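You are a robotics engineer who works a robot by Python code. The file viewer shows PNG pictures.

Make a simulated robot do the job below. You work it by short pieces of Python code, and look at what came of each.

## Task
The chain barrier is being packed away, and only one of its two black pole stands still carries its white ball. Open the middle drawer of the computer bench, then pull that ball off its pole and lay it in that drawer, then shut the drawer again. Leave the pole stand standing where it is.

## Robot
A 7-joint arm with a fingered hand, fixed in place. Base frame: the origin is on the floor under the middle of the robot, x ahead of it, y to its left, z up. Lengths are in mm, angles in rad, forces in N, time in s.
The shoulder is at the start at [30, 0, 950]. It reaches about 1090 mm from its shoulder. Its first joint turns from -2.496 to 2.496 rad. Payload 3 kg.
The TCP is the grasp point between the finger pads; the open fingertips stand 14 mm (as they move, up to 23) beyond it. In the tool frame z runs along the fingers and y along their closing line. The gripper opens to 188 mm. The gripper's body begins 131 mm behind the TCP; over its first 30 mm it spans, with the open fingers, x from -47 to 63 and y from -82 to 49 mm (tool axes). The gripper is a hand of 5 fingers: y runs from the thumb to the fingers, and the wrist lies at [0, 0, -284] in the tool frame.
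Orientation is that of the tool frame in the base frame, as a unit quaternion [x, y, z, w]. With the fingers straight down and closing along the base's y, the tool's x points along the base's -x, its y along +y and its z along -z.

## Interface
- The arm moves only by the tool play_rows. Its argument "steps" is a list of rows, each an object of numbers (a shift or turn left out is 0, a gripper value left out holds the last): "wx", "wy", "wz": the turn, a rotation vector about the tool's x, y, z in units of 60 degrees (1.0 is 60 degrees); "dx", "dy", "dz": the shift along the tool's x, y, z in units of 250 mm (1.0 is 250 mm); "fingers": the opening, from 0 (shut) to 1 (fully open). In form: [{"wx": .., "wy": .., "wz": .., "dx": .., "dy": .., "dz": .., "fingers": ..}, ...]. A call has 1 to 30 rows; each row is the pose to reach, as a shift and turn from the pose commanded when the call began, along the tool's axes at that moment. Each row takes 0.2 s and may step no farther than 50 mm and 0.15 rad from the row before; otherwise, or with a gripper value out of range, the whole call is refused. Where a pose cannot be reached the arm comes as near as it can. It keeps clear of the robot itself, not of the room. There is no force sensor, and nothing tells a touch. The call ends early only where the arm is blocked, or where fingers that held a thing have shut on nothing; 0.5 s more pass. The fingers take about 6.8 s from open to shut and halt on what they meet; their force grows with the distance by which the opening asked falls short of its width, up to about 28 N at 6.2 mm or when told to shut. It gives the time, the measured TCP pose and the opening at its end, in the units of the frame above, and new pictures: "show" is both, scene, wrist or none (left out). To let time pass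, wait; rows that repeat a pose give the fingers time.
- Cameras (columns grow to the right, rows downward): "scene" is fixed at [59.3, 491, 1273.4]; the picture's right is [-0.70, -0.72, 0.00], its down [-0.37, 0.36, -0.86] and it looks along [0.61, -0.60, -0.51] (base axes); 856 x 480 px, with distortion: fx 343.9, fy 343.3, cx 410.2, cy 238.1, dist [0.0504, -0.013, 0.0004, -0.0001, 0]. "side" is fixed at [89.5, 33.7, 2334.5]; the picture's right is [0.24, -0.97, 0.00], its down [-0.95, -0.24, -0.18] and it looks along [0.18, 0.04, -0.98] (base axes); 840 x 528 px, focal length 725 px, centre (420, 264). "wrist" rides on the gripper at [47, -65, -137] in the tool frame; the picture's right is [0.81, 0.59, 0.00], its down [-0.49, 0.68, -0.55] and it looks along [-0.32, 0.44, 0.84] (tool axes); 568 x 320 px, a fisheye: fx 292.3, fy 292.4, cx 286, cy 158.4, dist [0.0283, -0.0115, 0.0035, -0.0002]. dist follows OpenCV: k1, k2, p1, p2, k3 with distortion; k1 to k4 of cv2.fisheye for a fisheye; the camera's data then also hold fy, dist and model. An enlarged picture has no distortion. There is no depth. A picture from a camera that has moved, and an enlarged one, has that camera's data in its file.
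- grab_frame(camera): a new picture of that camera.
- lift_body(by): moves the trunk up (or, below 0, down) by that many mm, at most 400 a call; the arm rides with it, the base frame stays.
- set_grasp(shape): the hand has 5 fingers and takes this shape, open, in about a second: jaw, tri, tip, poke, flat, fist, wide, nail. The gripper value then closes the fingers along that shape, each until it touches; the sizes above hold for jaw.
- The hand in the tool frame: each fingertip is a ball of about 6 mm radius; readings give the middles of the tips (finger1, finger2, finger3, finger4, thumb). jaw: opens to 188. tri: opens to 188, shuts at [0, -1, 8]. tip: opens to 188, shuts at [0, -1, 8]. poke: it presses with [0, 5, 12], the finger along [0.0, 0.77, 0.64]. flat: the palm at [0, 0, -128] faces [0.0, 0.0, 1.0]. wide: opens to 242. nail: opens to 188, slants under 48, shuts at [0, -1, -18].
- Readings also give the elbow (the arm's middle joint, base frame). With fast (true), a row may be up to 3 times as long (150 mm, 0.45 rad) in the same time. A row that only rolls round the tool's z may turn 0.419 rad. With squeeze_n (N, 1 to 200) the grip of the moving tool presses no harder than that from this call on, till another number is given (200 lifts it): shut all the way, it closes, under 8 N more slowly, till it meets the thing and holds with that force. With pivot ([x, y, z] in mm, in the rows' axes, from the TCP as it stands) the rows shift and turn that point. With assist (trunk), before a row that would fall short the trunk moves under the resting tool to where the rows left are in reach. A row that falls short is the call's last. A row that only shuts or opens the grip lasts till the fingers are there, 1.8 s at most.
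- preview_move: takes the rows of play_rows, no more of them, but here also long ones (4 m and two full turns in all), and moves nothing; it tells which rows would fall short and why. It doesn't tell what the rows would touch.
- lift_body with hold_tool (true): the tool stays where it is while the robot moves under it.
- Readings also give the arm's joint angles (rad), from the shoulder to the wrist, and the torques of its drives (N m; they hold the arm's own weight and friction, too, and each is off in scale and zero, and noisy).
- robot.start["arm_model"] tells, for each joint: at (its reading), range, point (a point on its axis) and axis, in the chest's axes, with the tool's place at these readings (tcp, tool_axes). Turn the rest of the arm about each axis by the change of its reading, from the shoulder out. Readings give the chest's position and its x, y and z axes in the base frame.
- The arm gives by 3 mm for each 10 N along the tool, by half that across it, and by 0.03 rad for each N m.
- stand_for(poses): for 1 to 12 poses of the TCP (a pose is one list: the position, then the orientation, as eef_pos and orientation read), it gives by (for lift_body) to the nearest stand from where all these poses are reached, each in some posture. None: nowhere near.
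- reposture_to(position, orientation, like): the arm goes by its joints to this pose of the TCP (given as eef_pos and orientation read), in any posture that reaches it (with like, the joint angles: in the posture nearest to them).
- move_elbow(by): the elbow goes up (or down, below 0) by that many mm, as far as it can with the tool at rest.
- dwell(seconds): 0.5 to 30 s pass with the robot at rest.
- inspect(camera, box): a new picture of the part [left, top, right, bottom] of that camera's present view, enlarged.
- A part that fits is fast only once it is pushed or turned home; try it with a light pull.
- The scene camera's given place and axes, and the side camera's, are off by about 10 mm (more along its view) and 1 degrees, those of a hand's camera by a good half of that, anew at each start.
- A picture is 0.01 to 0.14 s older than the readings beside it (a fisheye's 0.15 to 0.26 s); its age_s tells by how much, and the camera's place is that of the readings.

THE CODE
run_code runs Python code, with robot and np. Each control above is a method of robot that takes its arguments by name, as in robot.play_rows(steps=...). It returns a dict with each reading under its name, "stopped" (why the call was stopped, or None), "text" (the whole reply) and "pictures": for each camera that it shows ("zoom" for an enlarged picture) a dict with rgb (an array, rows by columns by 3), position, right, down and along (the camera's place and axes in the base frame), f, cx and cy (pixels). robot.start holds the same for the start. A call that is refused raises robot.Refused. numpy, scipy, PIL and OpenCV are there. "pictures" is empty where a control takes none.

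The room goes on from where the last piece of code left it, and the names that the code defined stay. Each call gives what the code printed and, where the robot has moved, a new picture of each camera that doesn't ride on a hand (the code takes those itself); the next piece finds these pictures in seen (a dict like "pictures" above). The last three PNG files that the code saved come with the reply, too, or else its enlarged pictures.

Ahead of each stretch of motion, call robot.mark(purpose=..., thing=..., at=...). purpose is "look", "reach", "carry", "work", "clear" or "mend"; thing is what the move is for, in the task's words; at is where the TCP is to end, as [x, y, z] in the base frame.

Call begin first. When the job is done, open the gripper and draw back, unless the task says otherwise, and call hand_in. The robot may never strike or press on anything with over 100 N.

Request:
begin()

```text
The code runs in /workdir/runs/start0.
time_s: 0.0
eef_pos: [508.0, 96.8, 1043.5]
orientation: [0.001, 1.0, 0.0, 0.0]
width: 187.8
shape: jaw
fingertips: [[95.0, -30.9, 7.8], [58.9, 81.1, 7.7], [-58.9, 81.0, 8.0], [-94.4, -30.9, 8.4], [-0.4, -99.8, 7.6]]
joint angles: [0.087, 0.187, -0.183, 0.213, 0.309, 0.565, -1.417]
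joint torques: [0.07, -12.03, 3.78, -3.72, -0.06, 0.24, -0.12]
elbow: [309.2, 66.5, 1391.3]
trunk travel left (down, up): [-59.0, 431.0]
chest position: [-0.1, -0.6, 1035.1]
chest axes: [[1.0, -0.0002, 0.0], [0.0002, 1.0, 0.0], [0.0, 0.0, 1.0]]
at 0 s; pictures: scene, side
```

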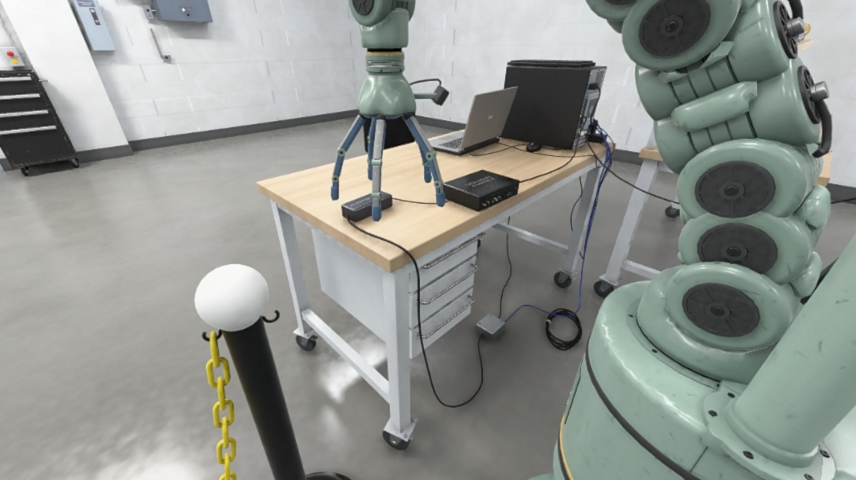

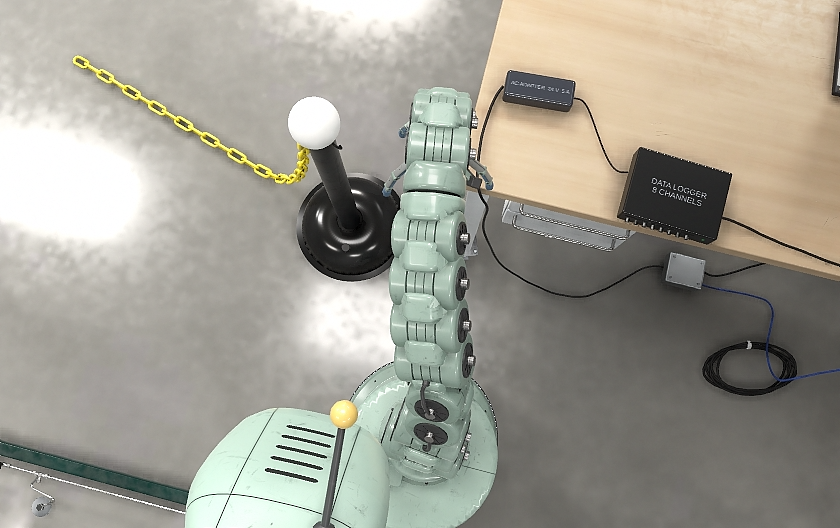

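```python
import json
from PIL import Image
s=robot.start
print(s.keys())
print(s['arm_model'])
for k,p in s['pictures'].items():
    print(k,{a:b for a,b in p.items() if a!='rgb'})
z1=robot.inspect(camera='scene',box=[370,210,530,370])
z2=robot.inspect(camera='side',box=[470,160,670,285])
w=robot.grab_frame(camera='wrist')
print(z1['text'],z2['text'],w['text'])
for n,z in (('a',z1),('b',z2),('c',w)):
    for k,p in z['pictures'].items():
        print(k,{a:b for a,b in p.items() if a!='rgb'},p['rgb'].shape)
        Image.fromarray(p['rgb']).save(n+'.png')
```

```text
dict_keys(['stopped', 'text', 'time_s', 'eef_pos', 'orientation', 'width', 'shape', 'fingertips', 'joint angles', 'joint torques', 'elbow', 'trunk travel left (down, up)', 'chest position', 'chest axes', 'pictures', 'arm_model'])
{'at': [0.08762, 0.1864, -0.18239, 0.21258, 0.30962, 0.56514, -1.41773], 'range': [[-2.46091, 2.46091], [-0.41888, 0.64577], [-0.62832, 0.62832], [-0.29671, 0.64577], [-2.86234, 2.86234], [-0.68068, 0.68068], [-3.00197, 3.00197]], 'point': [[30.0, 0.0, -85.0], [63.2, -2.9, 116.0], [127.7, 2.5, 217.9], [307.5, 66.8, 355.9], [366.9, 76.0, 363.4], [508.4, 97.6, 293.4], [508.4, 97.6, 233.4]], 'axis': [[0.0, 0.0, -1.0], [0.2623, 2.9885, 0.0], [1.689, -0.1482, -1.0609], [-0.4275, 3.7885, -1.2101], [0.9809, 0.1503, 0.1239], [-0.4543, 2.9654, -0.0003], [-0.0004, -0.0002, -1.0]], 'slides': [False, False, False, False, False, False, False], 'tcp': [508.3, 97.6, 9.5], 'tool_axes': [[-1.0, 0.0011, 0.0004], [0.0011, 1.0, -0.0002], [-0.0004, -0.0002, -1.0]]}
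scene {'position': array([  59.3,  491. , 1273.4]), 'right': array([-0.6969, -0.7172,  0.    ]), 'down': array([-0.3692,  0.3588, -0.8573]), 'along': array([ 0.6148, -0.5974, -0.5148]), 'f': 343.9, 'cx': 410.2, 'cy': 238.1, 'fy': 343.3, 'dist': array([ 0.0504, -0.013 ,  0.0004, -0.0001,  0.    ]), 'model': 'radial', 'age_s': 0.059}
wrist {'position': array([ 461.2,   32.8, 1182.2]), 'right': array([-0.8087,  0.5882, -0.0019]), 'down': array([0.4923, 0.6787, 0.545 ]), 'along': array([ 0.3218,  0.4398, -0.8385]), 'f': 292.3, 'cx': 286.0, 'cy': 158.4, 'fy': 292.4, 'dist': array([ 0.0283, -0.0115,  0.0035, -0.0002]), 'model': 'fisheye', 'age_s': 0.249}
side {'position': array([  89.5,   33.7, 2334.5]), 'right': array([ 0.244 , -0.9698,  0.    ]), 'down': array([-0.9533, -0.2399, -0.1837]), 'along': array([ 0.1781,  0.0448, -0.983 ]), 'f': 725.3, 'cx': 420.0, 'cy': 264.0, 'age_s': 0.108}
3.01 times; it has an f, cx and cy of its own 4.20 times; it has an f, cx and cy of its own taken
zoom {'position': array([  59.3,  491. , 1273.4]), 'right': array([-0.6969, -0.7172,  0.    ]), 'down': array([-0.3692,  0.3588, -0.8573]), 'along': array([ 0.6148, -0.5974, -0.5148]), 'f': 1034.6, 'cx': 309.2, 'cy': 84.6, 'age_s': 0.059} (479, 856, 3)
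zoom {'position': array([  89.5,   33.7, 2334.5]), 'right': array([ 0.244 , -0.9698,  0.    ]), 'down': array([-0.9533, -0.2399, -0.1837]), 'along': array([ 0.1781,  0.0448, -0.983 ]), 'f': 3046.4, 'cx': -210.0, 'cy': 438.3, 'age_s': 0.108} (528, 840, 3)
wrist {'position': array([ 461.2,   32.8, 1182.2]), 'right': array([-0.8087,  0.5882, -0.0019]), 'down': array([0.4923, 0.6787, 0.545 ]), 'along': array([ 0.3218,  0.4398, -0.8385]), 'f': 292.3, 'cx': 286.0, 'cy': 158.4, 'fy': 292.4, 'dist': array([ 0.0283, -0.0115,  0.0035, -0.0002]), 'model': 'fisheye', 'age_s': 0.249} (320, 568, 3)
at 0 s; pictures: a.png, b.png, c.png
```

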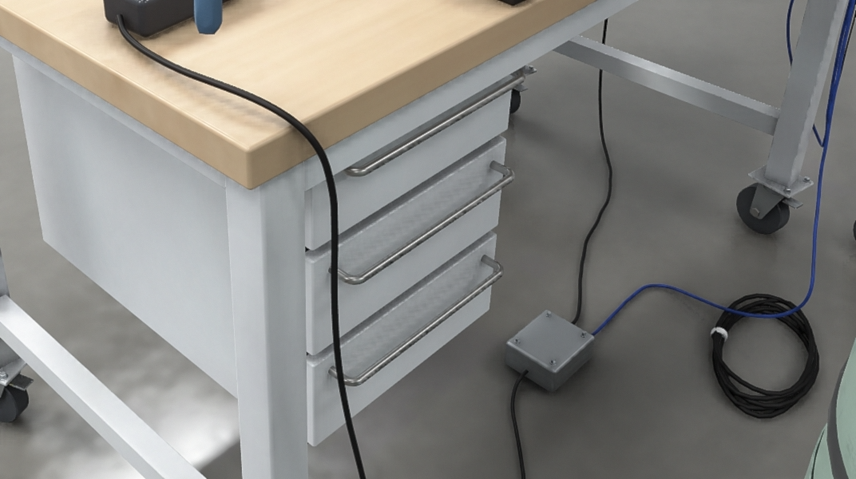

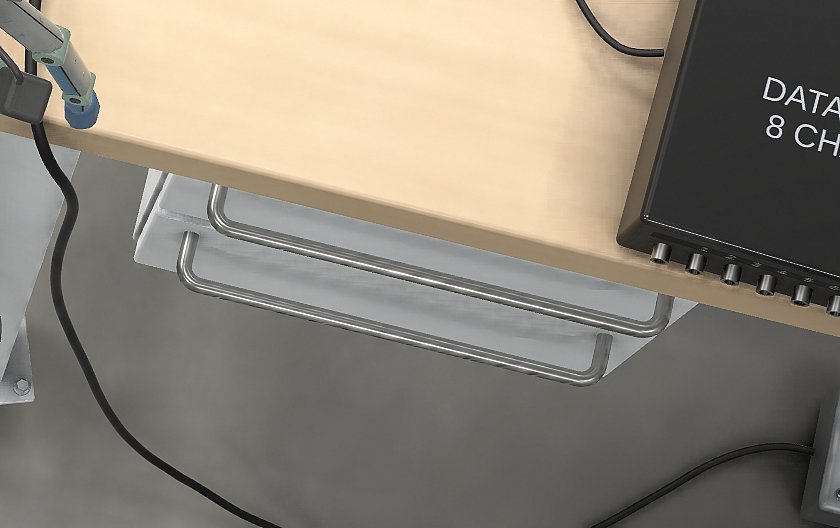

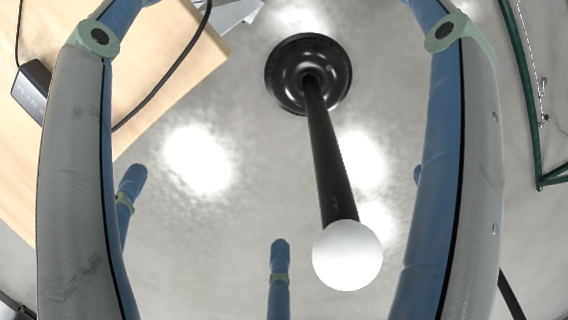

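```python
import cv2
from scipy.spatial.transform import Rotation as Rot, Slerp
np.set_printoptions(precision=3,suppress=True,linewidth=150)
def ray(p,u,v):
    K=np.array([[p['f'],0,p['cx']],[0,p.get('fy',p['f']),p['cy']],[0,0,1.]])
    pt=np.array([[[u,v]]],float)
    m=p.get('model')
    if m=='fisheye': x,y=cv2.fisheye.undistortPoints(pt,K,np.array(p['dist']))[0,0]
    elif m=='radial': x,y=cv2.undistortPoints(pt,K,np.array(p['dist']))[0,0]
    else: x,y=(u-p['cx'])/p['f'],(v-p['cy'])/p['f']
    d=x*p['right']+y*p['down']+p['along']
    return np.array(p['position'],float),d/np.linalg.norm(d)
def proj(p,X):
    X=np.atleast_2d(np.array(X,float))-p['position']
    c=np.stack([X@p['right'],X@p['down'],X@p['along']],1)
    K=np.array([[p['f'],0,p['cx']],[0,p.get('fy',p['f']),p['cy']],[0,0,1.]])
    m=p.get('model')
    if m=='fisheye': return cv2.fisheye.projectPoints(c[None],np.zeros(3),np.zeros(3),K,np.array(p['dist']))[0][0]
    return cv2.projectPoints(c,np.zeros(3),np.zeros(3),K,np.array(p['dist']) if m else None)[0][:,0]
def tri(*rs):
    A=np.zeros((3,3));b=np.zeros(3)
    for o,d in rs:
        M=np.eye(3)-np.outer(d,d);A+=M;b+=M@o
    X=np.linalg.solve(A,b)
    return X,[round(float(np.linalg.norm(np.cross(X-o,d))),1) for o,d in rs]
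def onplane(r,ax,val):
    o,d=r;return o+d*(val-o[ax])/d[ax]
def zoom(cam,box,name):
    p=robot.inspect(camera=cam,box=box)['pictures']['zoom'];Image.fromarray(p['rgb']).save(name+'.png');return p
A=z1['pictures']['zoom'];B=z2['pictures']['zoom'];W0=w['pictures']['wrist']
SC=s['pictures']['scene'];SD=s['pictures']['side']
for n,a in (('top L',(355,174)),('mid L',(353,282)),('bot L',(353,384))):
    for m,b in (('1',(217,226)),('2',(187,283))):
        print(n,m,tri(ray(A,*a),ray(B,*b)))
for n,a in (('top R',(521,78)),('mid R',(511,176)),('bot R',(499,271))):
    for m,b in (('1',(658,327)),('2',(596,377))):
        print(n,m,tri(ray(A,*a),ray(B,*b)))
print(tri(ray(SC,232,297),ray(SD,314,123),ray(W0,347,255)))
C=zoom('scene',[170,245,300,365],'a');D=zoom('side',[250,80,390,200],'b');E=zoom('scene',[400,240,500,350],'c')
```

```text
top L 1 (array([568.082, -82.213, 714.596]), [15.3, 15.3])
top L 2 (array([536.649, -65.061, 736.463]), [27.0, 27.0])
mid L 1 (array([ 602.395, -101.771,  555.291]), [2.0, 2.0])
mid L 2 (array([567.413, -82.899, 584.573]), [15.3, 15.3])
bot L 1 (array([ 639.95 , -123.766,  371.017]), [14.9, 14.9])
bot L 2 (array([ 601.325, -103.256,  408.375]), [0.5, 0.5])
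top R 1 (array([ 568.691, -331.22 ,  714.236]), [11.3, 11.3])
top R 2 (array([ 534.179, -294.001,  741.515]), [20.6, 20.6])
mid R 1 (array([ 605.89 , -373.436,  549.943]), [0.1, 0.1])
mid R 2 (array([ 566.523, -330.969,  587.897]), [10.8, 10.8])
bot R 1 (array([ 652.303, -423.724,  349.044]), [12.2, 12.2])
bot R 2 (array([ 606.716, -374.676,  401.404]), [0.4, 0.4])
(array([595.519, 391.025, 887.672]), [3.0, 5.2, 7.8])
at 0 s; pictures: a.png, b.png, c.png
```

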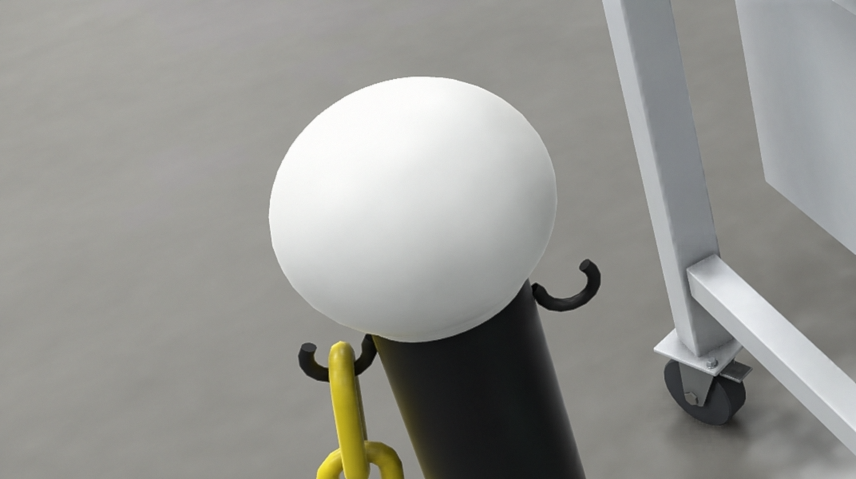

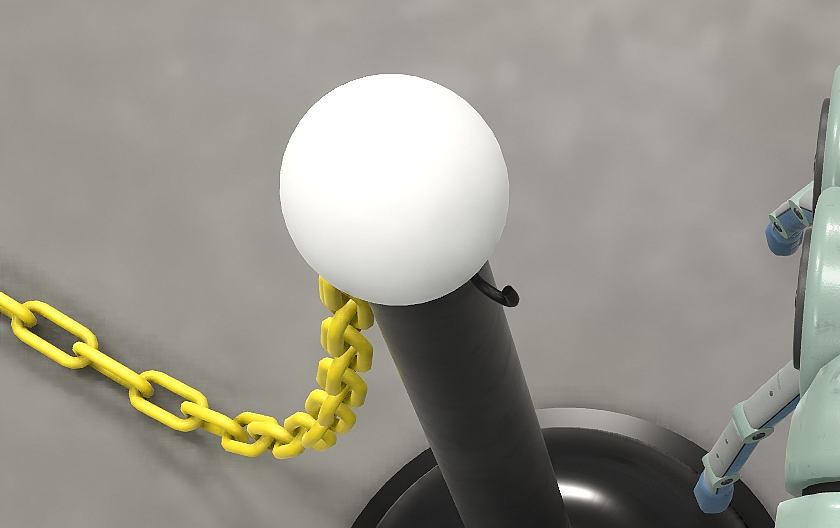

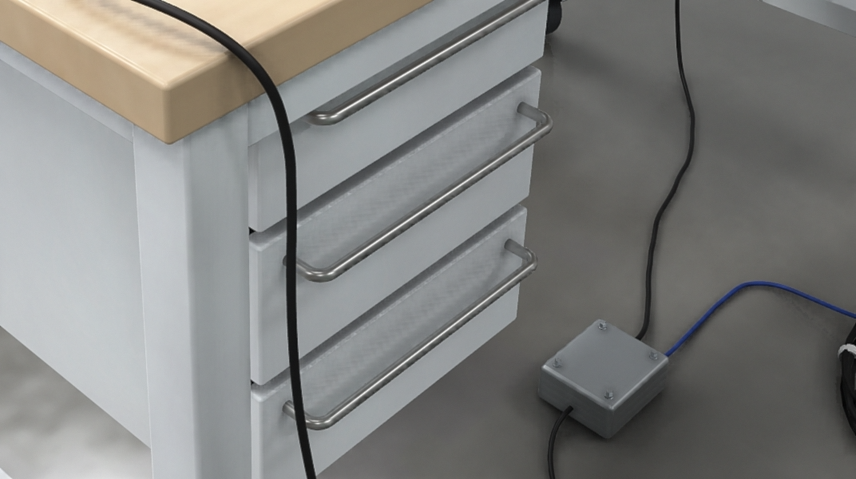

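```python
def pose(r):
    return np.array(r['eef_pos'],float),Rot.from_quat(r['orientation'])
P0,R0=pose(s)
tips=P0+R0.apply(np.array(s['fingertips']));print(tips)
F=zoom('scene',[310,130,470,230],'a');G=zoom('side',[360,100,520,210],'b');H=zoom('side',[280,160,500,300],'c')
print(proj(F,tips));print(proj(G,tips));print(proj(W0,tips))
```

```text
[[ 412.938   66.09  1035.7  ]
 [ 449.262  178.018 1035.8  ]
 [ 567.062  177.682 1035.5  ]
 [ 602.338   65.711 1035.1  ]
 [ 508.2     -3.001 1035.9  ]]
[[686.328 297.281]
 [381.799 359.6  ]
 [180.991 262.934]
 [353.4   171.899]
 [622.878 185.733]]
[[447.824 585.164]
 [189.153 427.938]
 [265.206 148.15 ]
 [563.093 131.915]
 [679.41  395.58 ]]
[[405.492  -6.031]
 [427.206 177.502]
 [285.856 249.002]
 [146.148 175.646]
 [166.733  -5.766]]
at 0 s; pictures: a.png, b.png, c.png
```

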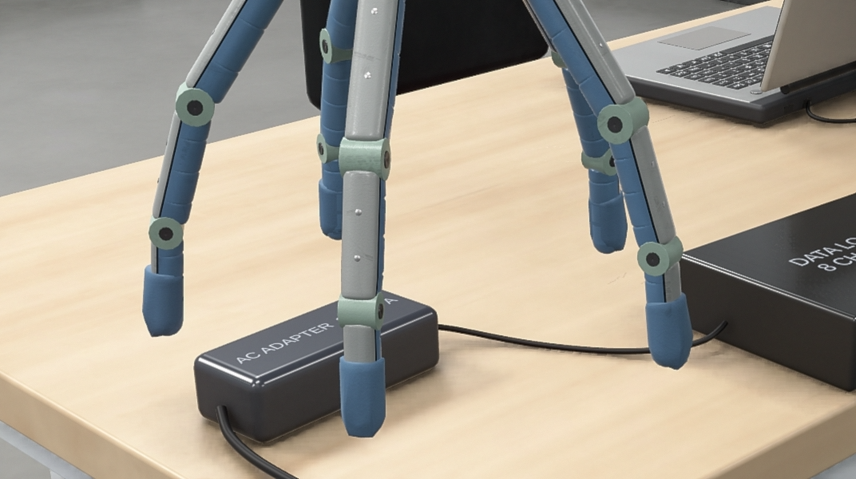

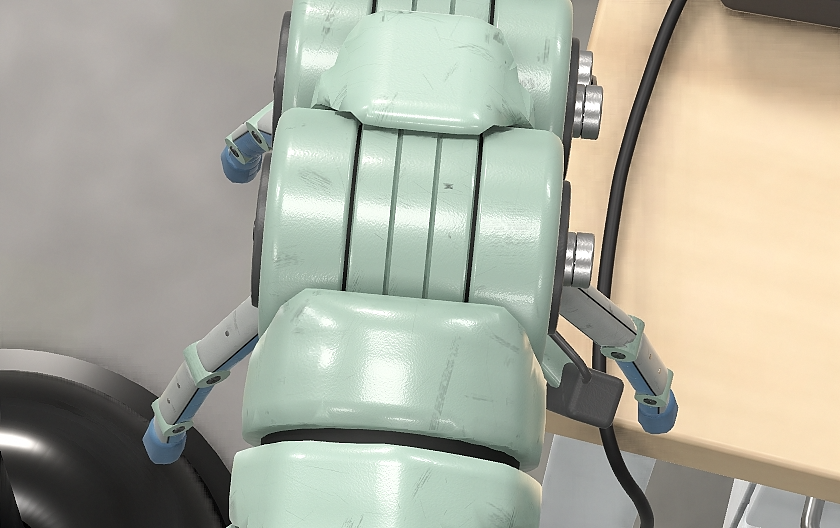

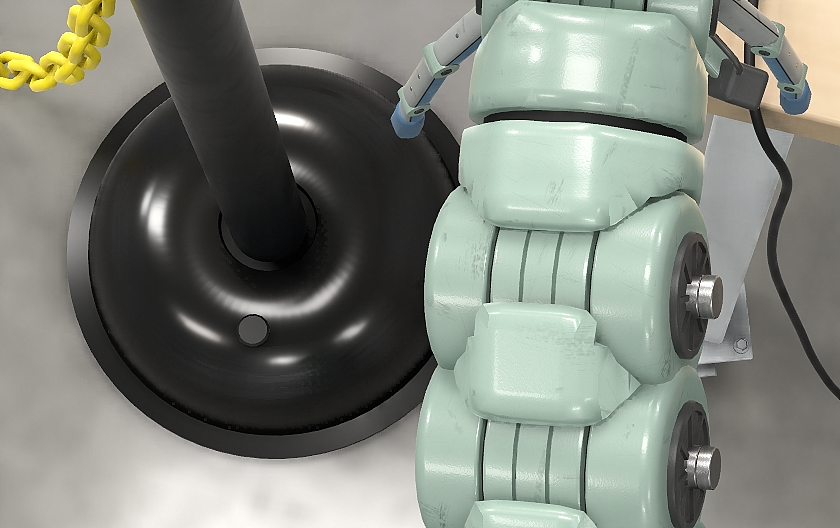

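```python
from scipy.optimize import least_squares
WZ=zoom('wrist',[290,205,410,305],'a');WZ2=zoom('wrist',[160,0,370,125],'b');I=zoom('side',[490,185,650,265],'c')
def outline(p,seed,thr):
    g=cv2.GaussianBlur(p['rgb'],(3,3),0).astype(float).mean(2)
    from scipy.ndimage import map_coordinates
    pts=[]
    for a in np.linspace(0,2*np.pi,90,endpoint=False):
        r=np.arange(thr[0],thr[1],0.5)
        v=map_coordinates(g,[seed[1]+r*np.sin(a),seed[0]+r*np.cos(a)],order=1)
        d=v[4:]-v[:-4];i=np.argmin(d)+2
        pts.append((seed[0]+r[i]*np.cos(a),seed[1]+r[i]*np.sin(a)))
    return np.array(pts)
def cone(p,pts):
    Dd=np.array([ray(p,*q)[1] for q in pts]);m=np.ones(len(Dd),bool)
    for _ in range(5):
        n=np.linalg.lstsq(Dd[m],np.ones(m.sum()),rcond=None)[0];c=1/np.linalg.norm(n);n*=c
        e=np.arccos(np.clip(Dd@n,-1,1))-np.arccos(c);m=np.abs(e)<max(2*np.std(e[m]),1e-4)
    return proj(p,p['position']+n*1000)[0],np.sqrt(1-c*c),np.std(e[m])*p['f'],m.sum()
cC=cone(C,outline(C,(412,210),(110,165)));cD=cone(D,outline(D,(394,190),(100,130)));print(cC,cD)
```

```text
(array([419.153, 206.201]), np.float64(0.08207945362690479), np.float64(1.1135742302300013), np.int64(77)) (array([394.631, 190.251]), np.float64(0.03457711934584844), np.float64(0.17847828408107763), np.int64(77))
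at 0 s; pictures: a.png, b.png, c.png
```

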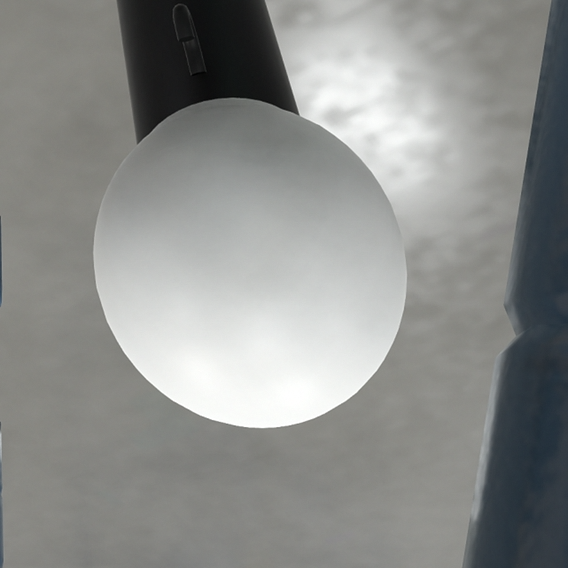

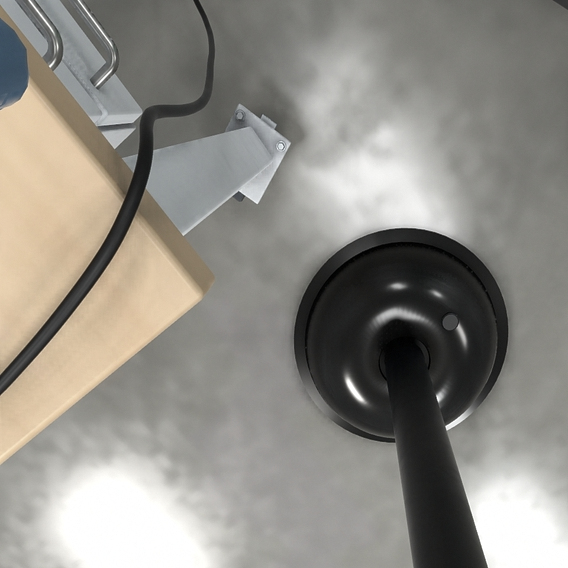

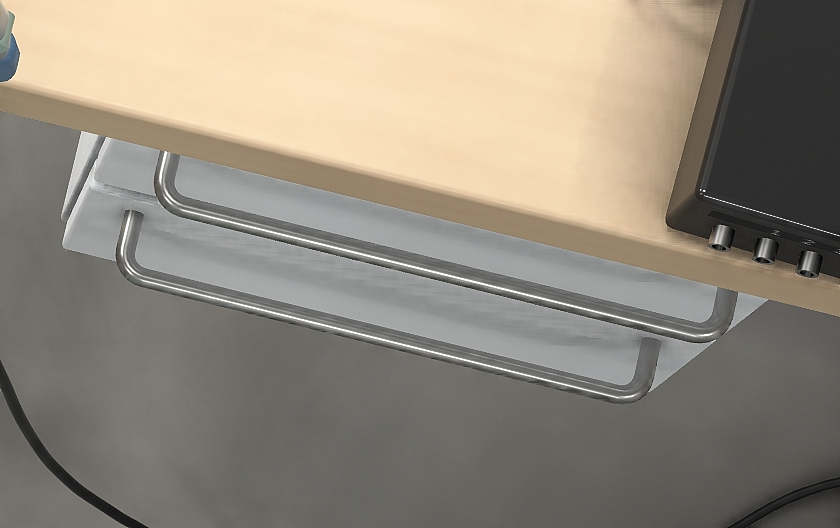

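```python
cW=cone(WZ,np.array([(94,255),(407,272),(262,428),(137,145),(300,116),(127,361),(370,378),(380,182),(185,411),(104,200)],float));print(cW)
def corr(p,c):
    q=dict(p);Rr=Rot.from_rotvec(c[3:]);q['position']=p['position']+c[:3]
    for k in ('right','down','along'): q[k]=Rr.apply(p[k])
    return q
obs={'midL':[(0,E,316,276),(1,I,170,203),(2,WZ2,57,46)],'botL':[(0,E,317,424),(1,I,131,274),(2,WZ2,112,59)],
'midR':[(0,E,546,122),(1,I,716,330)],'botR':[(0,E,532,260),(1,I,636,391)],
'ctop':[(0,E,165,88),(2,WZ2,203,293)],'cbot':[(0,E,168,144),(2,WZ2,214,279)],
'plug':[(1,H,253,330),(2,WZ2,450,322)],'base':[(1,H,272,253),(2,WZ2,401,337)],'bolt':[(1,H,741,346),(2,WZ2,240,116)],
'ball':[(0,C,*cC[0]),(1,D,*cD[0]),(2,WZ,*cW[0])],'hook':[(0,C,586,265),(1,D,509,291)],'botBL':[(0,A,313,445),(1,I,64,247)]}
known=[(0,F,0,671,351),(0,F,1,362,419),(0,F,2,163,320),(0,F,3,336,225),(0,F,4,609,238),(1,G,1,163,446),(1,G,2,240,166),(1,G,4,657,416),(2,W0,2,280,248),(2,W0,3,139,172)]
names=list(obs)
X0=np.array([tri(*[ray(p,u,v) for c,p,u,v in obs[n]])[0] for n in names])
def res(x):
    cs=x[:18].reshape(3,6);X=dict(zip(names,x[18:-1].reshape(-1,3)));rad=x[-1];r=[]
    for c,sg in zip(cs,(1,1,.6)): r+=list(c[:3]/(10*sg))+list(c[3:]/(.017*sg))
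    for n in names:
        for c,p,u,v in obs[n]: r+=list((proj(corr(p,cs[c]),X[n])[0]-(u,v))/2.5)
    for c,p,i,u,v in known: r+=list((proj(corr(p,cs[c]),tips[i])[0]-(u,v))/(2 if c==2 else 4))
    r+=list((X['ball']-X['base'])[:2]/3)+list((X['midL']-X['botL'])[:2]/2)+list((X['midR']-X['botR'])[:2]/2)
    r+=[(X['midL']-X['midR'])[2]/2,(X['botL']-X['botR'])[2]/2,(X['base'][2]-8)/10]
    for c,p,cc in ((0,C,cC),(1,D,cD),(2,WZ,cW)): r.append((np.linalg.norm(X['ball']-p['position']-cs[c][:3])*cc[1]-rad)/.5)
    return np.array(r)
o=least_squares(res,np.r_[np.zeros(18),X0.ravel(),54],x_scale='jac')
CS=o.x[:18].reshape(3,6);print(CS,o.cost,o.x[-1])
sd=np.sqrt(np.diag(np.linalg.inv(o.jac.T@o.jac)))
for n,X,e in zip(names,o.x[18:-1].reshape(-1,3),sd[18:-1].reshape(-1,3)): print(n,X,e)
print(o.fun)
```

```text
(array([245.938, 259.436]), np.float64(0.11813289122267606), np.float64(1.0523545374082366), np.int64(10))
[[  2.243 -11.322   7.418  -0.006  -0.016  -0.003]
 [  1.801  -0.11   -5.122  -0.006  -0.007   0.002]
 [ -2.052   5.418  -0.258  -0.003   0.     -0.002]] 10.797591406032623 53.64794230878383
midL [ 608.246 -110.934  585.054] [2.98 2.4  6.33]
botL [ 608.56  -111.552  442.998] [3.225 2.617 7.907]
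midR [ 610.561 -374.605  585.031] [3.668 3.746 6.533]
botR [ 610.855 -374.654  443.056] [3.838 3.926 8.004]
ctop [561.141  59.887 845.759] [1.856 1.371 2.659]
cbot [561.916  59.941 809.95 ] [1.973 1.471 2.955]
plug [500.459 358.676 124.064] [ 5.23   5.585 23.758]
base [591.712 376.009   4.507] [3.376 3.192 8.864]
bolt [585.608 -33.802 128.026] [ 8.344  3.884 38.764]
ball [591.975 375.713 908.527] [1.993 1.71  2.023]
hook [576.393 321.481 851.257] [2.378 1.597 3.005]
botBL [640.417 -81.795 343.457] [ 4.356  3.086 10.938]
[ 0.224 -1.132  0.742 -0.345 -0.938 -0.154  0.18  -0.011 -0.512 -0.356 -0.415  0.144 -0.342  0.903 -0.043 -0.333  0.025 -0.155  1.56   0.622 -0.255
 -1.03  -0.317  0.028  0.13   0.122 -0.398 -0.784  0.528 -1.031 -0.517 -0.103  0.121  0.223 -1.029 -0.366  0.076  0.749  0.621  0.179 -0.144  0.55
 -0.019 -0.005  0.005 -0.017 -0.112 -0.209  0.079 -0.41   0.81   0.659  0.26   1.958 -0.328  0.037 -0.436 -0.218 -0.311 -0.349 -0.109  0.185  0.047
 -0.303  0.007  0.001 -0.005 -0.006 -0.211 -0.062  0.032  0.1   -0.304  0.268  0.082  0.106 -0.125  0.003  0.379 -0.241 -0.355 -0.386  0.286  0.159
  0.404  0.118 -0.25   0.105  0.131 -0.246  0.16   0.382  0.088 -0.098 -0.157  0.309 -0.147  0.025  0.012 -0.029 -0.349  0.446 -0.463  0.017]
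at 0 s; pictures: none, as the robot has not moved
```

```python
Ec=corr(E,CS[0]);Ic=corr(I,CS[1]);Ac=corr(A,CS[0]);Bc=corr(B,CS[1])
print('post root botR',tri(ray(Ec,509,245),ray(Ic,651,343)),'botL',tri(ray(Ec,288,408),ray(Ic,134,215)))
for q in ((256,243),(257,385),(540,68),(530,195),(256,232),(257,395)): print(q,onplane(ray(Ec,*q),0,644))
print('bar',onplane(ray(Ic,440,268),2,585))
for q in ((70,200),(58,270),(130,440),(270,525)):
    o_,d_=ray(Bc,*q);best=[]
    for a in ((322,150),(331,185),(335,230),(335,280),(337,340),(343,390),(352,440),(360,475)):
        X,e=tri((o_,d_),ray(Ac,*a));best.append((e[0],X))
    for a in ((432,385),(440,403),(455,406),(470,400),(481,385)):
        X,e=tri((o_,d_),ray(corr(SC,CS[0]),*a));best.append((e[0],X))
    print('cord',min(best,key=lambda t:t[0]))
def fk(q,chz=1035.1,L=60.6,full=False):
    p=np.array([30,0,chz-85.]);R=Rot.from_rotvec([0,0,-q[0]]).as_matrix();pts=[p]
    def rot(ax,a):
        c,s_=np.cos(a),np.sin(a)
        return np.array({'x':[[1,0,0],[0,c,-s_],[0,s_,c]],'y':[[c,0,s_],[0,1,0],[-s_,0,c]],'z':[[c,-s_,0],[s_,c,0],[0,0,1]]}[ax])
    ch=[(85,'y',q[1]),(L,'y',q[1]),(L,'y',q[1]),(L,'x',q[2]),(L,'x',q[2])]+[(L,'y',q[3])]*4+[(L,'z',q[4]),(57.5,'y',q[5]),(60,'y',q[5]),(60,'y',q[5]),(60,'z',q[6]+np.pi/2),(224,'z',0)]
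    for l,ax,a in ch:
        p=p+R[:,2]*l;R=R@rot(ax,a);pts.append(p)
    return (p,R,np.array(pts)) if full else (p,R)
p,R,pts=fk(s['arm_model']['at'],0,full=True);print(pts,R)
def RH(pitch,yaw=0):
    a=np.radians(pitch);z=np.array([np.cos(a),0,-np.sin(a)]);x=np.array([0,1.,0])
    return Rot.from_euler('z',yaw,degrees=True)*Rot.from_matrix(np.c_[x,np.cross(z,x),z])
for pit in (20,30,40,50,60,70):
    print(pit,[robot.stand_for(poses=[[x,-243,585]+list(RH(pit).as_quat())]).get('by') for x in (606,520,440,380,330,290)])
J=zoom('side',[300,330,560,528],'a')
```

```text
post root botR (array([ 636.77 , -377.81 ,  441.985]), [1.7, 1.7]) botL (array([ 637.21 , -107.683,  442.211]), [1.4, 1.4])
(256, 243) [644.    -84.059 610.414]
(257, 385) [644.    -83.876 477.03 ]
(540, 68) [ 644.    -411.008  604.202]
(530, 195) [ 644.   -416.2   470.26]
(256, 232) [644.    -84.146 620.034]
(257, 395) [644.    -83.79  467.038]
bar [ 607.802 -242.14   585.   ]
cord (2.2, array([543.721, -14.312, 785.164]))
cord (1.5, array([550.608, -24.993, 603.731]))
cord (8.8, array([ 550.302, -122.071,  165.696]))
cord (3.7, array([ 559.402, -249.34 ,   -0.576]))
[[ 30.      0.    -85.   ]
 [ 30.      0.     -0.   ]
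 [ 41.187  -0.983  59.55 ]
 [ 63.175  -2.914 115.988]
 [ 95.2    -5.728 167.357]
 [127.656   2.455 217.874]
 [159.466  21.363 265.864]
 [201.357  38.896 305.99 ]
 [251.442  54.267 336.447]
 [307.467  66.781 355.863]
 [366.909  75.877 363.364]
 [423.31   84.508 370.481]
 [476.944  92.714 344.869]
 [508.681  97.567 294.181]
 [508.65   97.559 234.181]
 [508.536  97.53   10.181]] [[-1.     0.001 -0.001]
 [ 0.001  1.    -0.   ]
 [ 0.001 -0.    -1.   ]]
20 [0.0, 0.0, 0.0, 0.0, 0.0, 0.0]
30 [0.0, 0.0, 0.0, 0.0, 0.0, 0.0]
40 [0.0, 0.0, 0.0, 0.0, 0.0, 0.0]
50 [0.0, 0.0, 0.0, 0.0, 0.0, 0.0]
60 [0.0, 0.0, 0.0, 0.0, 0.0, 0.0]
70 [0.0, 0.0, 0.0, 0.0, 0.0, 0.0]
at 0 s; pictures: scene, side, a.png
```

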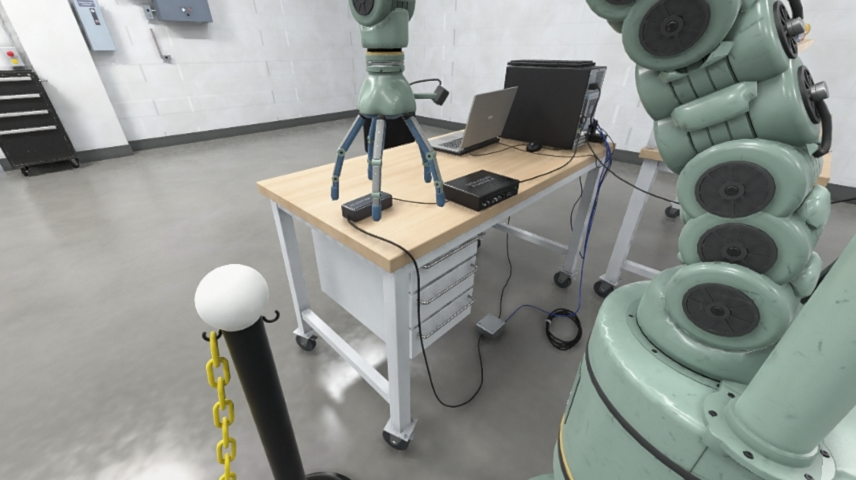

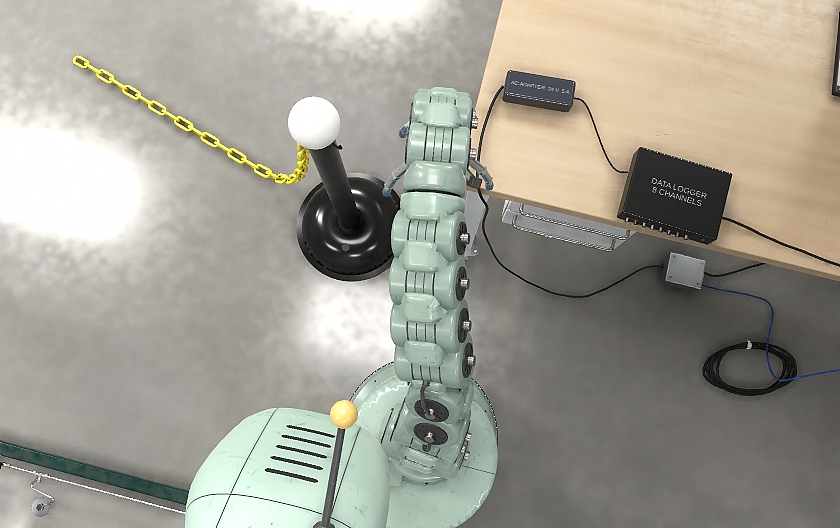

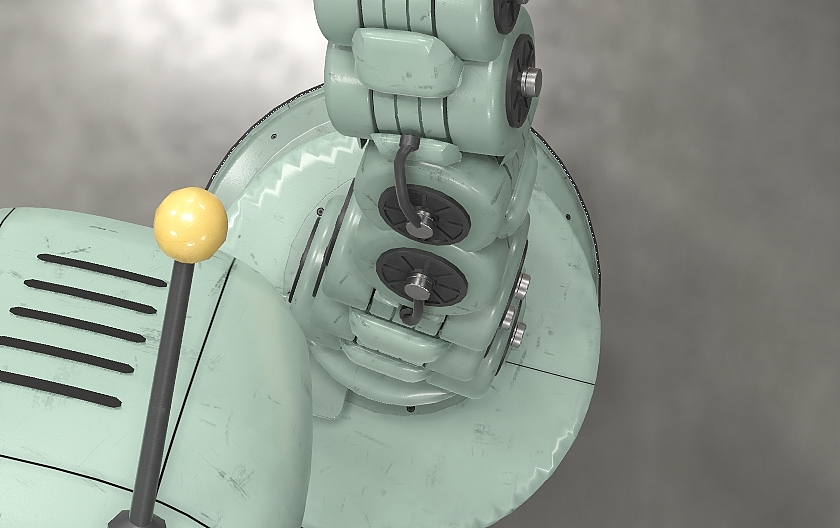

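```python
print(robot.stand_for(poses=[[330,-243,585]+list(RH(20).as_quat())]))
rng=np.array(s['arm_model']['range'])
def ik(P,R,q0,chz=1035.1,wq=3):
    Rm=R.as_matrix()
    def f(q):
        p,r=fk(q,chz);return np.r_[p-P,300*Rot.from_matrix(r@Rm.T).as_rotvec(),wq*(q-q0)*np.array([1,3,2,4,1,3,1])]
    o=least_squares(f,np.clip(q0,rng[:,0]+1e-4,rng[:,1]-1e-4),bounds=(rng[:,0],rng[:,1]));return o.x,np.linalg.norm(o.fun[:6])
q0=np.array(s['joint angles'])
for pit in (30,40,50,60):
    q=np.array([.4,.55,0,.3,0,-.4,0])
    for x in (606,520,440,380,330):
        q,e=ik(np.array([x,-243,585.]),RH(pit),q);print(pit,x,q,round(e,1),fk(q,full=True)[2][[9,10,11,13]].round().tolist())
Fc=corr(F,CS[0])
# finger joints in their radial plane
for i,pts_ in ((2,[(195,107),(166,234),(163,320)]),(0,[(615,124),(653,259),(671,351)])):
    u=tips[i]-P0;u[2]=0;u/=np.linalg.norm(u);n=np.cross(u,[0,0,1])
    for pt in pts_:
        o_,d_=ray(Fc,*pt);off=7*np.sign((o_-P0)@n)*(pt!=pts_[-1]);X=o_+d_*((P0-o_)@n+off)/(d_@n);print(i,(X-P0)@u,P0[2]-X[2])
K=zoom('scene',[290,0,490,230],'a')
```

```text
{'stopped': None, 'text': 'by: 0.0', 'by': 0.0, 'pictures': {}}
30 606 [ 0.758  0.574 -0.02   0.372 -0.691 -0.365 -0.056] 0.1 [[309.0, -252.0, 948.0], [306.0, -249.0, 888.0], [304.0, -246.0, 831.0], [360.0, -243.0, 727.0]]
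30 520 [ 0.931  0.567 -0.002  0.435 -0.821 -0.414 -0.254] 0.0 [[245.0, -288.0, 945.0], [235.0, -274.0, 887.0], [224.0, -260.0, 832.0], [274.0, -243.0, 727.0]]
30 440 [ 1.165  0.573  0.011  0.469 -1.007 -0.42  -0.438] 0.0 [[163.0, -320.0, 935.0], [153.0, -296.0, 880.0], [143.0, -272.0, 829.0], [194.0, -243.0, 727.0]]
30 380 [ 1.378  0.58   0.02   0.479 -1.175 -0.399 -0.549] 0.0 [[88.0, -335.0, 927.0], [83.0, -306.0, 875.0], [78.0, -278.0, 825.0], [134.0, -243.0, 727.0]]
30 330 [ 1.568  0.585  0.027  0.48  -1.333 -0.369 -0.6  ] 0.0 [[21.0, -338.0, 923.0], [22.0, -307.0, 871.0], [23.0, -278.0, 822.0], [84.0, -243.0, 727.0]]
40 606 [ 0.72   0.529 -0.047  0.382 -0.639 -0.284  0.019] 0.1 [[334.0, -240.0, 993.0], [336.0, -241.0, 932.0], [337.0, -242.0, 875.0], [388.0, -243.0, 768.0]]
40 520 [ 0.864  0.515 -0.033  0.457 -0.689 -0.348 -0.188] 0.0 [[280.0, -273.0, 993.0], [270.0, -263.0, 934.0], [261.0, -254.0, 878.0], [302.0, -243.0, 768.0]]
40 440 [ 1.075  0.516 -0.033  0.503 -0.798 -0.379 -0.387] 0.0 [[210.0, -307.0, 984.0], [197.0, -287.0, 929.0], [184.0, -267.0, 876.0], [222.0, -243.0, 768.0]]
40 380 [ 1.283  0.522 -0.042  0.523 -0.907 -0.378 -0.53 ] 0.0 [[143.0, -329.0, 976.0], [132.0, -301.0, 923.0], [121.0, -275.0, 873.0], [162.0, -243.0, 768.0]]
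40 330 [ 1.482  0.527 -0.054  0.53  -1.013 -0.362 -0.629] 0.0 [[79.0, -340.0, 970.0], [73.0, -309.0, 919.0], [67.0, -279.0, 870.0], [112.0, -243.0, 768.0]]
50 606 [ 0.67   0.499 -0.061  0.368 -0.695 -0.187  0.183] 0.1 [[358.0, -225.0, 1028.0], [366.0, -231.0, 968.0], [375.0, -237.0, 911.0], [423.0, -243.0, 803.0]]
50 520 [ 0.781  0.475 -0.049  0.455 -0.629 -0.263 -0.076] 0.1 [[312.0, -253.0, 1033.0], [307.0, -250.0, 973.0], [302.0, -247.0, 916.0], [337.0, -243.0, 803.0]]
50 440 [ 0.951  0.468 -0.05   0.514 -0.659 -0.315 -0.284] 0.0 [[255.0, -285.0, 1029.0], [242.0, -271.0, 971.0], [229.0, -258.0, 917.0], [257.0, -243.0, 803.0]]
50 380 [ 1.127  0.471 -0.063  0.545 -0.716 -0.338 -0.436] 0.0 [[200.0, -310.0, 1021.0], [185.0, -288.0, 967.0], [171.0, -267.0, 915.0], [197.0, -243.0, 803.0]]
50 330 [ 1.305  0.475 -0.082  0.561 -0.779 -0.344 -0.555] 0.0 [[146.0, -327.0, 1015.0], [132.0, -300.0, 963.0], [119.0, -274.0, 913.0], [147.0, -243.0, 803.0]]
60 606 [ 0.618  0.487 -0.066  0.33  -1.141 -0.091  0.703] 0.5 [[379.0, -211.0, 1050.0], [397.0, -222.0, 994.0], [415.0, -232.0, 940.0], [464.0, -243.0, 831.0]]
60 520 [ 0.728  0.451 -0.084  0.43  -0.686 -0.163  0.142] 0.2 [[341.0, -231.0, 1064.0], [343.0, -235.0, 1003.0], [345.0, -239.0, 946.0], [378.0, -243.0, 831.0]]
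60 440 [ 0.861  0.434 -0.101  0.502 -0.586 -0.232 -0.104] 0.1 [[297.0, -255.0, 1064.0], [287.0, -251.0, 1005.0], [277.0, -247.0, 948.0], [298.0, -243.0, 831.0]]
60 380 [ 0.993  0.431 -0.115  0.544 -0.58  -0.275 -0.256] 0.0 [[256.0, -277.0, 1060.0], [239.0, -266.0, 1003.0], [223.0, -255.0, 948.0], [238.0, -243.0, 831.0]]
60 330 [ 1.133  0.432 -0.133  0.571 -0.601 -0.302 -0.378] 0.0 [[215.0, -296.0, 1054.0], [195.0, -279.0, 999.0], [176.0, -262.0, 947.0], [188.0, -243.0, 831.0]]
2 79.35458037625328 -73.62795261208134
2 94.46810419602583 -28.1003742672101
2 99.98482907419782 8.006941593115243
0 79.73820701898563 -74.15245272874517
0 95.17747104672362 -29.044896952304953
0 100.36211439114086 7.281806016527298
at 0 s; pictures: scene, side, a.png
```

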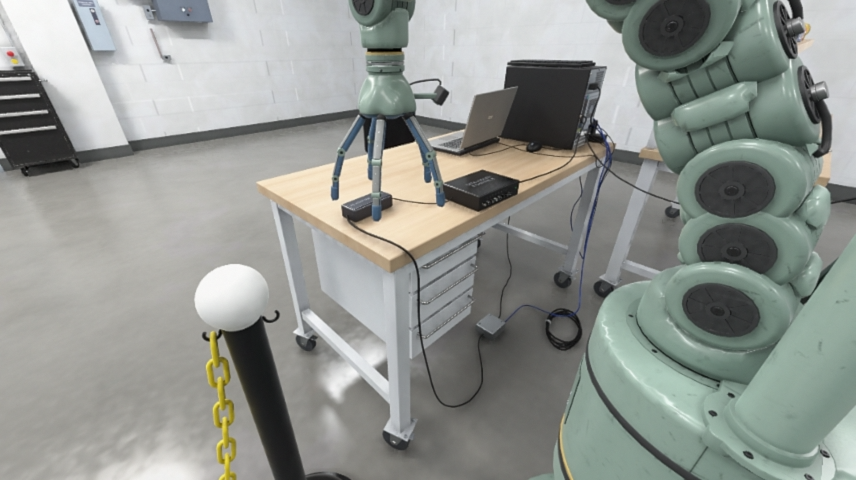

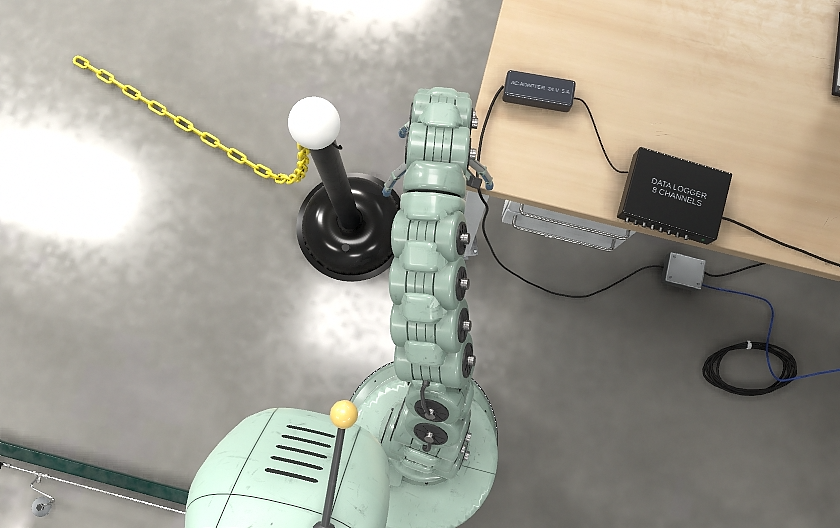

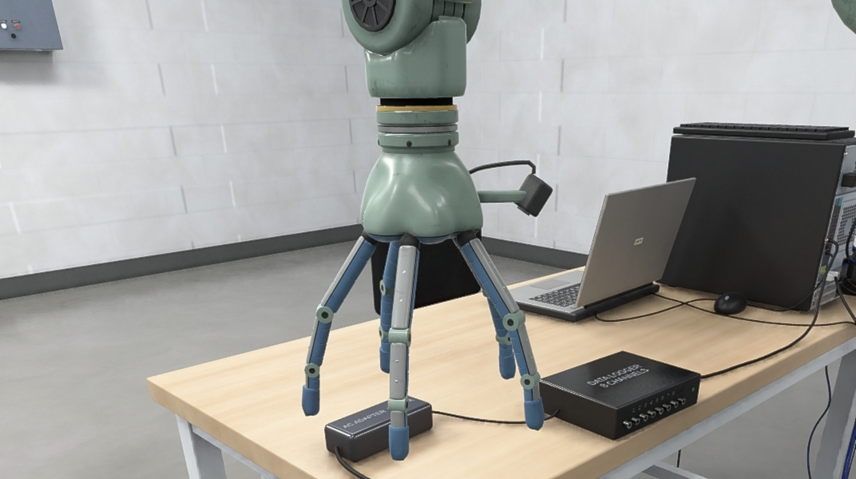

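```python
from scipy.interpolate import CubicSpline
from scipy.special import comb
CP=np.array([508.2,97.2,1044.0]);CR=Rot.from_quat([0.0006,1,0,0])
def rows_of(path,P=None,R=None):
    P=CP if P is None else P;R=CR if R is None else R;out=[]
    for p,r,g in path:
        d=R.inv().apply(p-P)/250;w_=(R.inv()*r).as_rotvec()/np.radians(60)
        row=dict(zip(('dx','dy','dz','wx','wy','wz'),map(float,np.r_[d,w_])))
        if g is not None: row['fingers']=float(np.clip(g,0,1))
        out.append(row)
    return out
def steps(path):
    ps=[CP]+[a[0] for a in path];rs=[CR]+[a[1] for a in path]
    return max(np.linalg.norm(a-b) for a,b in zip(ps,ps[1:])),max((a.inv()*b).magnitude() for a,b in zip(rs,rs[1:]))
def play(path,**kw):
    global CP,CR,last
    last=robot.play_rows(steps=rows_of(path),**kw)
    CP,CR=np.array(path[-1][0],float),path[-1][1]
    p,r=pose(last);print(last['text']);print('stopped',last['stopped'],'err',p-CP,(r*CR.inv()).as_rotvec())
    return last
def ease(n,a=.25):
    t=(np.arange(n)+.5)/n;v=np.minimum(1,np.minimum(t,1-t)/a);v=np.sin(v*np.pi/2);return np.cumsum(v)/v.sum()
def bez(ctrl,t):
    c=np.array(ctrl,float);n=len(c)-1
    return sum(comb(n,i)*t**i*(1-t)**(n-i)*c[i] for i in range(n+1))
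def slerp(Ra,Rb,t): return Ra*Rot.from_rotvec((Ra.inv()*Rb).as_rotvec()*t)
ANG=np.radians([-18,54,126,198,270])
def handpts(g):
    r=(188*g+12)/2;out=[[47,-65,-140],[58,-80,-145]]
    for a in ANG:
        for rr,zz in ((r,15),(30+65*g,-22),(48+32*g,-68),(45,-135)): out.append([rr*np.cos(a),rr*np.sin(a),zz])
    return np.array(out)
def boxd(X,lo,hi): return np.linalg.norm(np.maximum(0,np.maximum(np.array(lo)-X,X-np.array(hi))),axis=1).min()
HB=np.array([607.5,-243,585.]);RG=RH(40)
PRE=HB-RG.apply([0,7,75])
qe,_=ik(PRE,RG,np.array([.75,.5,-.05,.42,-.6,-.3,0]));print(PRE,qe)
path=[]
for t in ease(30):
    q=bez([q0,(q0+qe)/2+np.array([.08,-.06,0,.16,0,-.08,0]),qe+np.array([.05,-.08,0,.06,0,-.02,-.1]),qe],t);p,r=fk(q);g=1+(52/188-1)*min(1,(len(path)+1)/27)
    path.append((p,Rot.from_matrix(r),g));X=p+handpts(g)@r.T
    print(p.round(),r[:,2],round(boxd(X,[555,-1500,770],[1300,62,900])),round(boxd(X,[535,-40,0],[640,62,860])),q)
print(steps(path));print(robot.preview_move(steps=rows_of(path)))
```

```text
[ 545.547 -243.     627.847] [ 0.819  0.467 -0.054  0.474 -0.652 -0.335 -0.105]
[ 511.   92. 1039.] [ 0.001 -0.005 -1.   ] 125 165 [ 0.093  0.188 -0.182  0.217  0.303  0.558 -1.409]
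[ 520.   74. 1027.] [ 0.012 -0.015 -1.   ] 113 153 [ 0.109  0.191 -0.18   0.227  0.285  0.538 -1.384]
[ 533.   45. 1006.] [ 0.03  -0.034 -0.999] 95 135 [ 0.136  0.196 -0.176  0.244  0.255  0.506 -1.344]
[545.   6. 979.] [ 0.053 -0.063 -0.997] 65 103 [ 0.172  0.203 -0.171  0.266  0.216  0.464 -1.292]
[555. -41. 949.] [ 0.077 -0.103 -0.992] 30 63 [ 0.214  0.212 -0.164  0.291  0.169  0.414 -1.229]
[560. -91. 916.] [ 0.102 -0.148 -0.984] 3 28 [ 0.26   0.221 -0.157  0.316  0.116  0.359 -1.159]
[ 560. -141.  885.] [ 0.128 -0.193 -0.973] 0 23 [ 0.309  0.232 -0.15   0.342  0.06   0.302 -1.085]
[ 556. -185.  855.] [ 0.155 -0.231 -0.961] 0 61 [ 0.357  0.244 -0.142  0.366  0.004  0.245 -1.011]
[ 550. -221.  827.] [ 0.184 -0.259 -0.948] 0 95 [ 0.403  0.255 -0.135  0.388 -0.052  0.19  -0.939]
[ 543. -250.  802.] [ 0.218 -0.276 -0.936] 0 124 [ 0.448  0.267 -0.127  0.407 -0.106  0.137 -0.869]
[ 537. -272.  779.] [ 0.255 -0.282 -0.925] 0 147 [ 0.49   0.279 -0.12   0.425 -0.159  0.087 -0.801]
[ 531. -287.  758.] [ 0.296 -0.278 -0.914] 0 164 [ 0.531  0.291 -0.113  0.44  -0.21   0.039 -0.735]
[ 527. -296.  738.] [ 0.34  -0.266 -0.902] 0 175 [ 0.569  0.303 -0.107  0.453 -0.259 -0.007 -0.672]
[ 524. -301.  722.] [ 0.385 -0.247 -0.889] 0 183 [ 0.605  0.315 -0.1    0.465 -0.307 -0.051 -0.611]
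[ 522. -301.  707.] [ 0.432 -0.223 -0.874] 3 187 [ 0.639  0.327 -0.094  0.475 -0.352 -0.091 -0.552]
[ 522. -299.  695.] [ 0.479 -0.197 -0.855] 10 189 [ 0.671  0.34  -0.089  0.483 -0.395 -0.129 -0.497]
[ 522. -295.  686.] [ 0.525 -0.17  -0.834] 15 189 [ 0.699  0.352 -0.083  0.489 -0.435 -0.165 -0.444]
[ 524. -290.  678.] [ 0.568 -0.143 -0.81 ] 20 187 [ 0.725  0.364 -0.078  0.494 -0.472 -0.197 -0.394]
[ 526. -284.  672.] [ 0.609 -0.118 -0.785] 25 186 [ 0.749  0.376 -0.074  0.497 -0.507 -0.226 -0.348]
[ 529. -278.  667.] [ 0.645 -0.095 -0.758] 30 184 [ 0.769  0.388 -0.069  0.499 -0.538 -0.252 -0.305]
[ 531. -272.  663.] [ 0.678 -0.075 -0.731] 34 182 [ 0.787  0.4   -0.066  0.499 -0.566 -0.275 -0.265]
[ 534. -267.  660.] [ 0.706 -0.058 -0.706] 39 178 [ 0.801  0.411 -0.062  0.498 -0.59  -0.294 -0.229]
[ 537. -261.  656.] [ 0.729 -0.043 -0.684] 44 173 [ 0.812  0.422 -0.06   0.496 -0.611 -0.31  -0.197]
[ 539. -257.  651.] [ 0.746 -0.03  -0.665] 49 169 [ 0.819  0.433 -0.057  0.493 -0.627 -0.322 -0.169]
[ 541. -253.  646.] [ 0.757 -0.021 -0.653] 54 166 [ 0.823  0.443 -0.056  0.489 -0.639 -0.33  -0.147]
[ 543. -250.  641.] [ 0.764 -0.013 -0.645] 59 163 [ 0.824  0.452 -0.055  0.484 -0.646 -0.334 -0.13 ]
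[ 544. -247.  636.] [ 0.767 -0.007 -0.642] 64 162 [ 0.823  0.458 -0.054  0.48  -0.65  -0.336 -0.118]
[ 545. -245.  632.] [ 0.767 -0.003 -0.642] 68 160 [ 0.822  0.463 -0.054  0.477 -0.652 -0.336 -0.11 ]
[ 545. -243.  629.] [ 0.766 -0.001 -0.642] 70 158 [ 0.82   0.466 -0.054  0.474 -0.652 -0.335 -0.106]
[ 546. -243.  628.] [ 0.766  0.    -0.643] 71 158 [ 0.819  0.467 -0.054  0.474 -0.652 -0.335 -0.105]
(np.float64(60.17104982505407), 0.12675530857847558)
{'stopped': None, 'text': 'every row is in reach\nfingertips at the last pose, as now bent (base frame): [[532.0, -148.0, 600.0], [604.0, -184.0, 685.0], [604.0, -302.0, 685.0], [532.0, -338.0, 600.0], [487.0, -243.0, 547.0]]', 'every row is in reach': '', 'fingertips at the last pose, as now bent (base frame)': [[532.0, -148.0, 600.0], [604.0, -184.0, 685.0], [604.0, -302.0, 685.0], [532.0, -338.0, 600.0], [487.0, -243.0, 547.0]], 'pictures': {}}
at 0 s; pictures: scene, side
```

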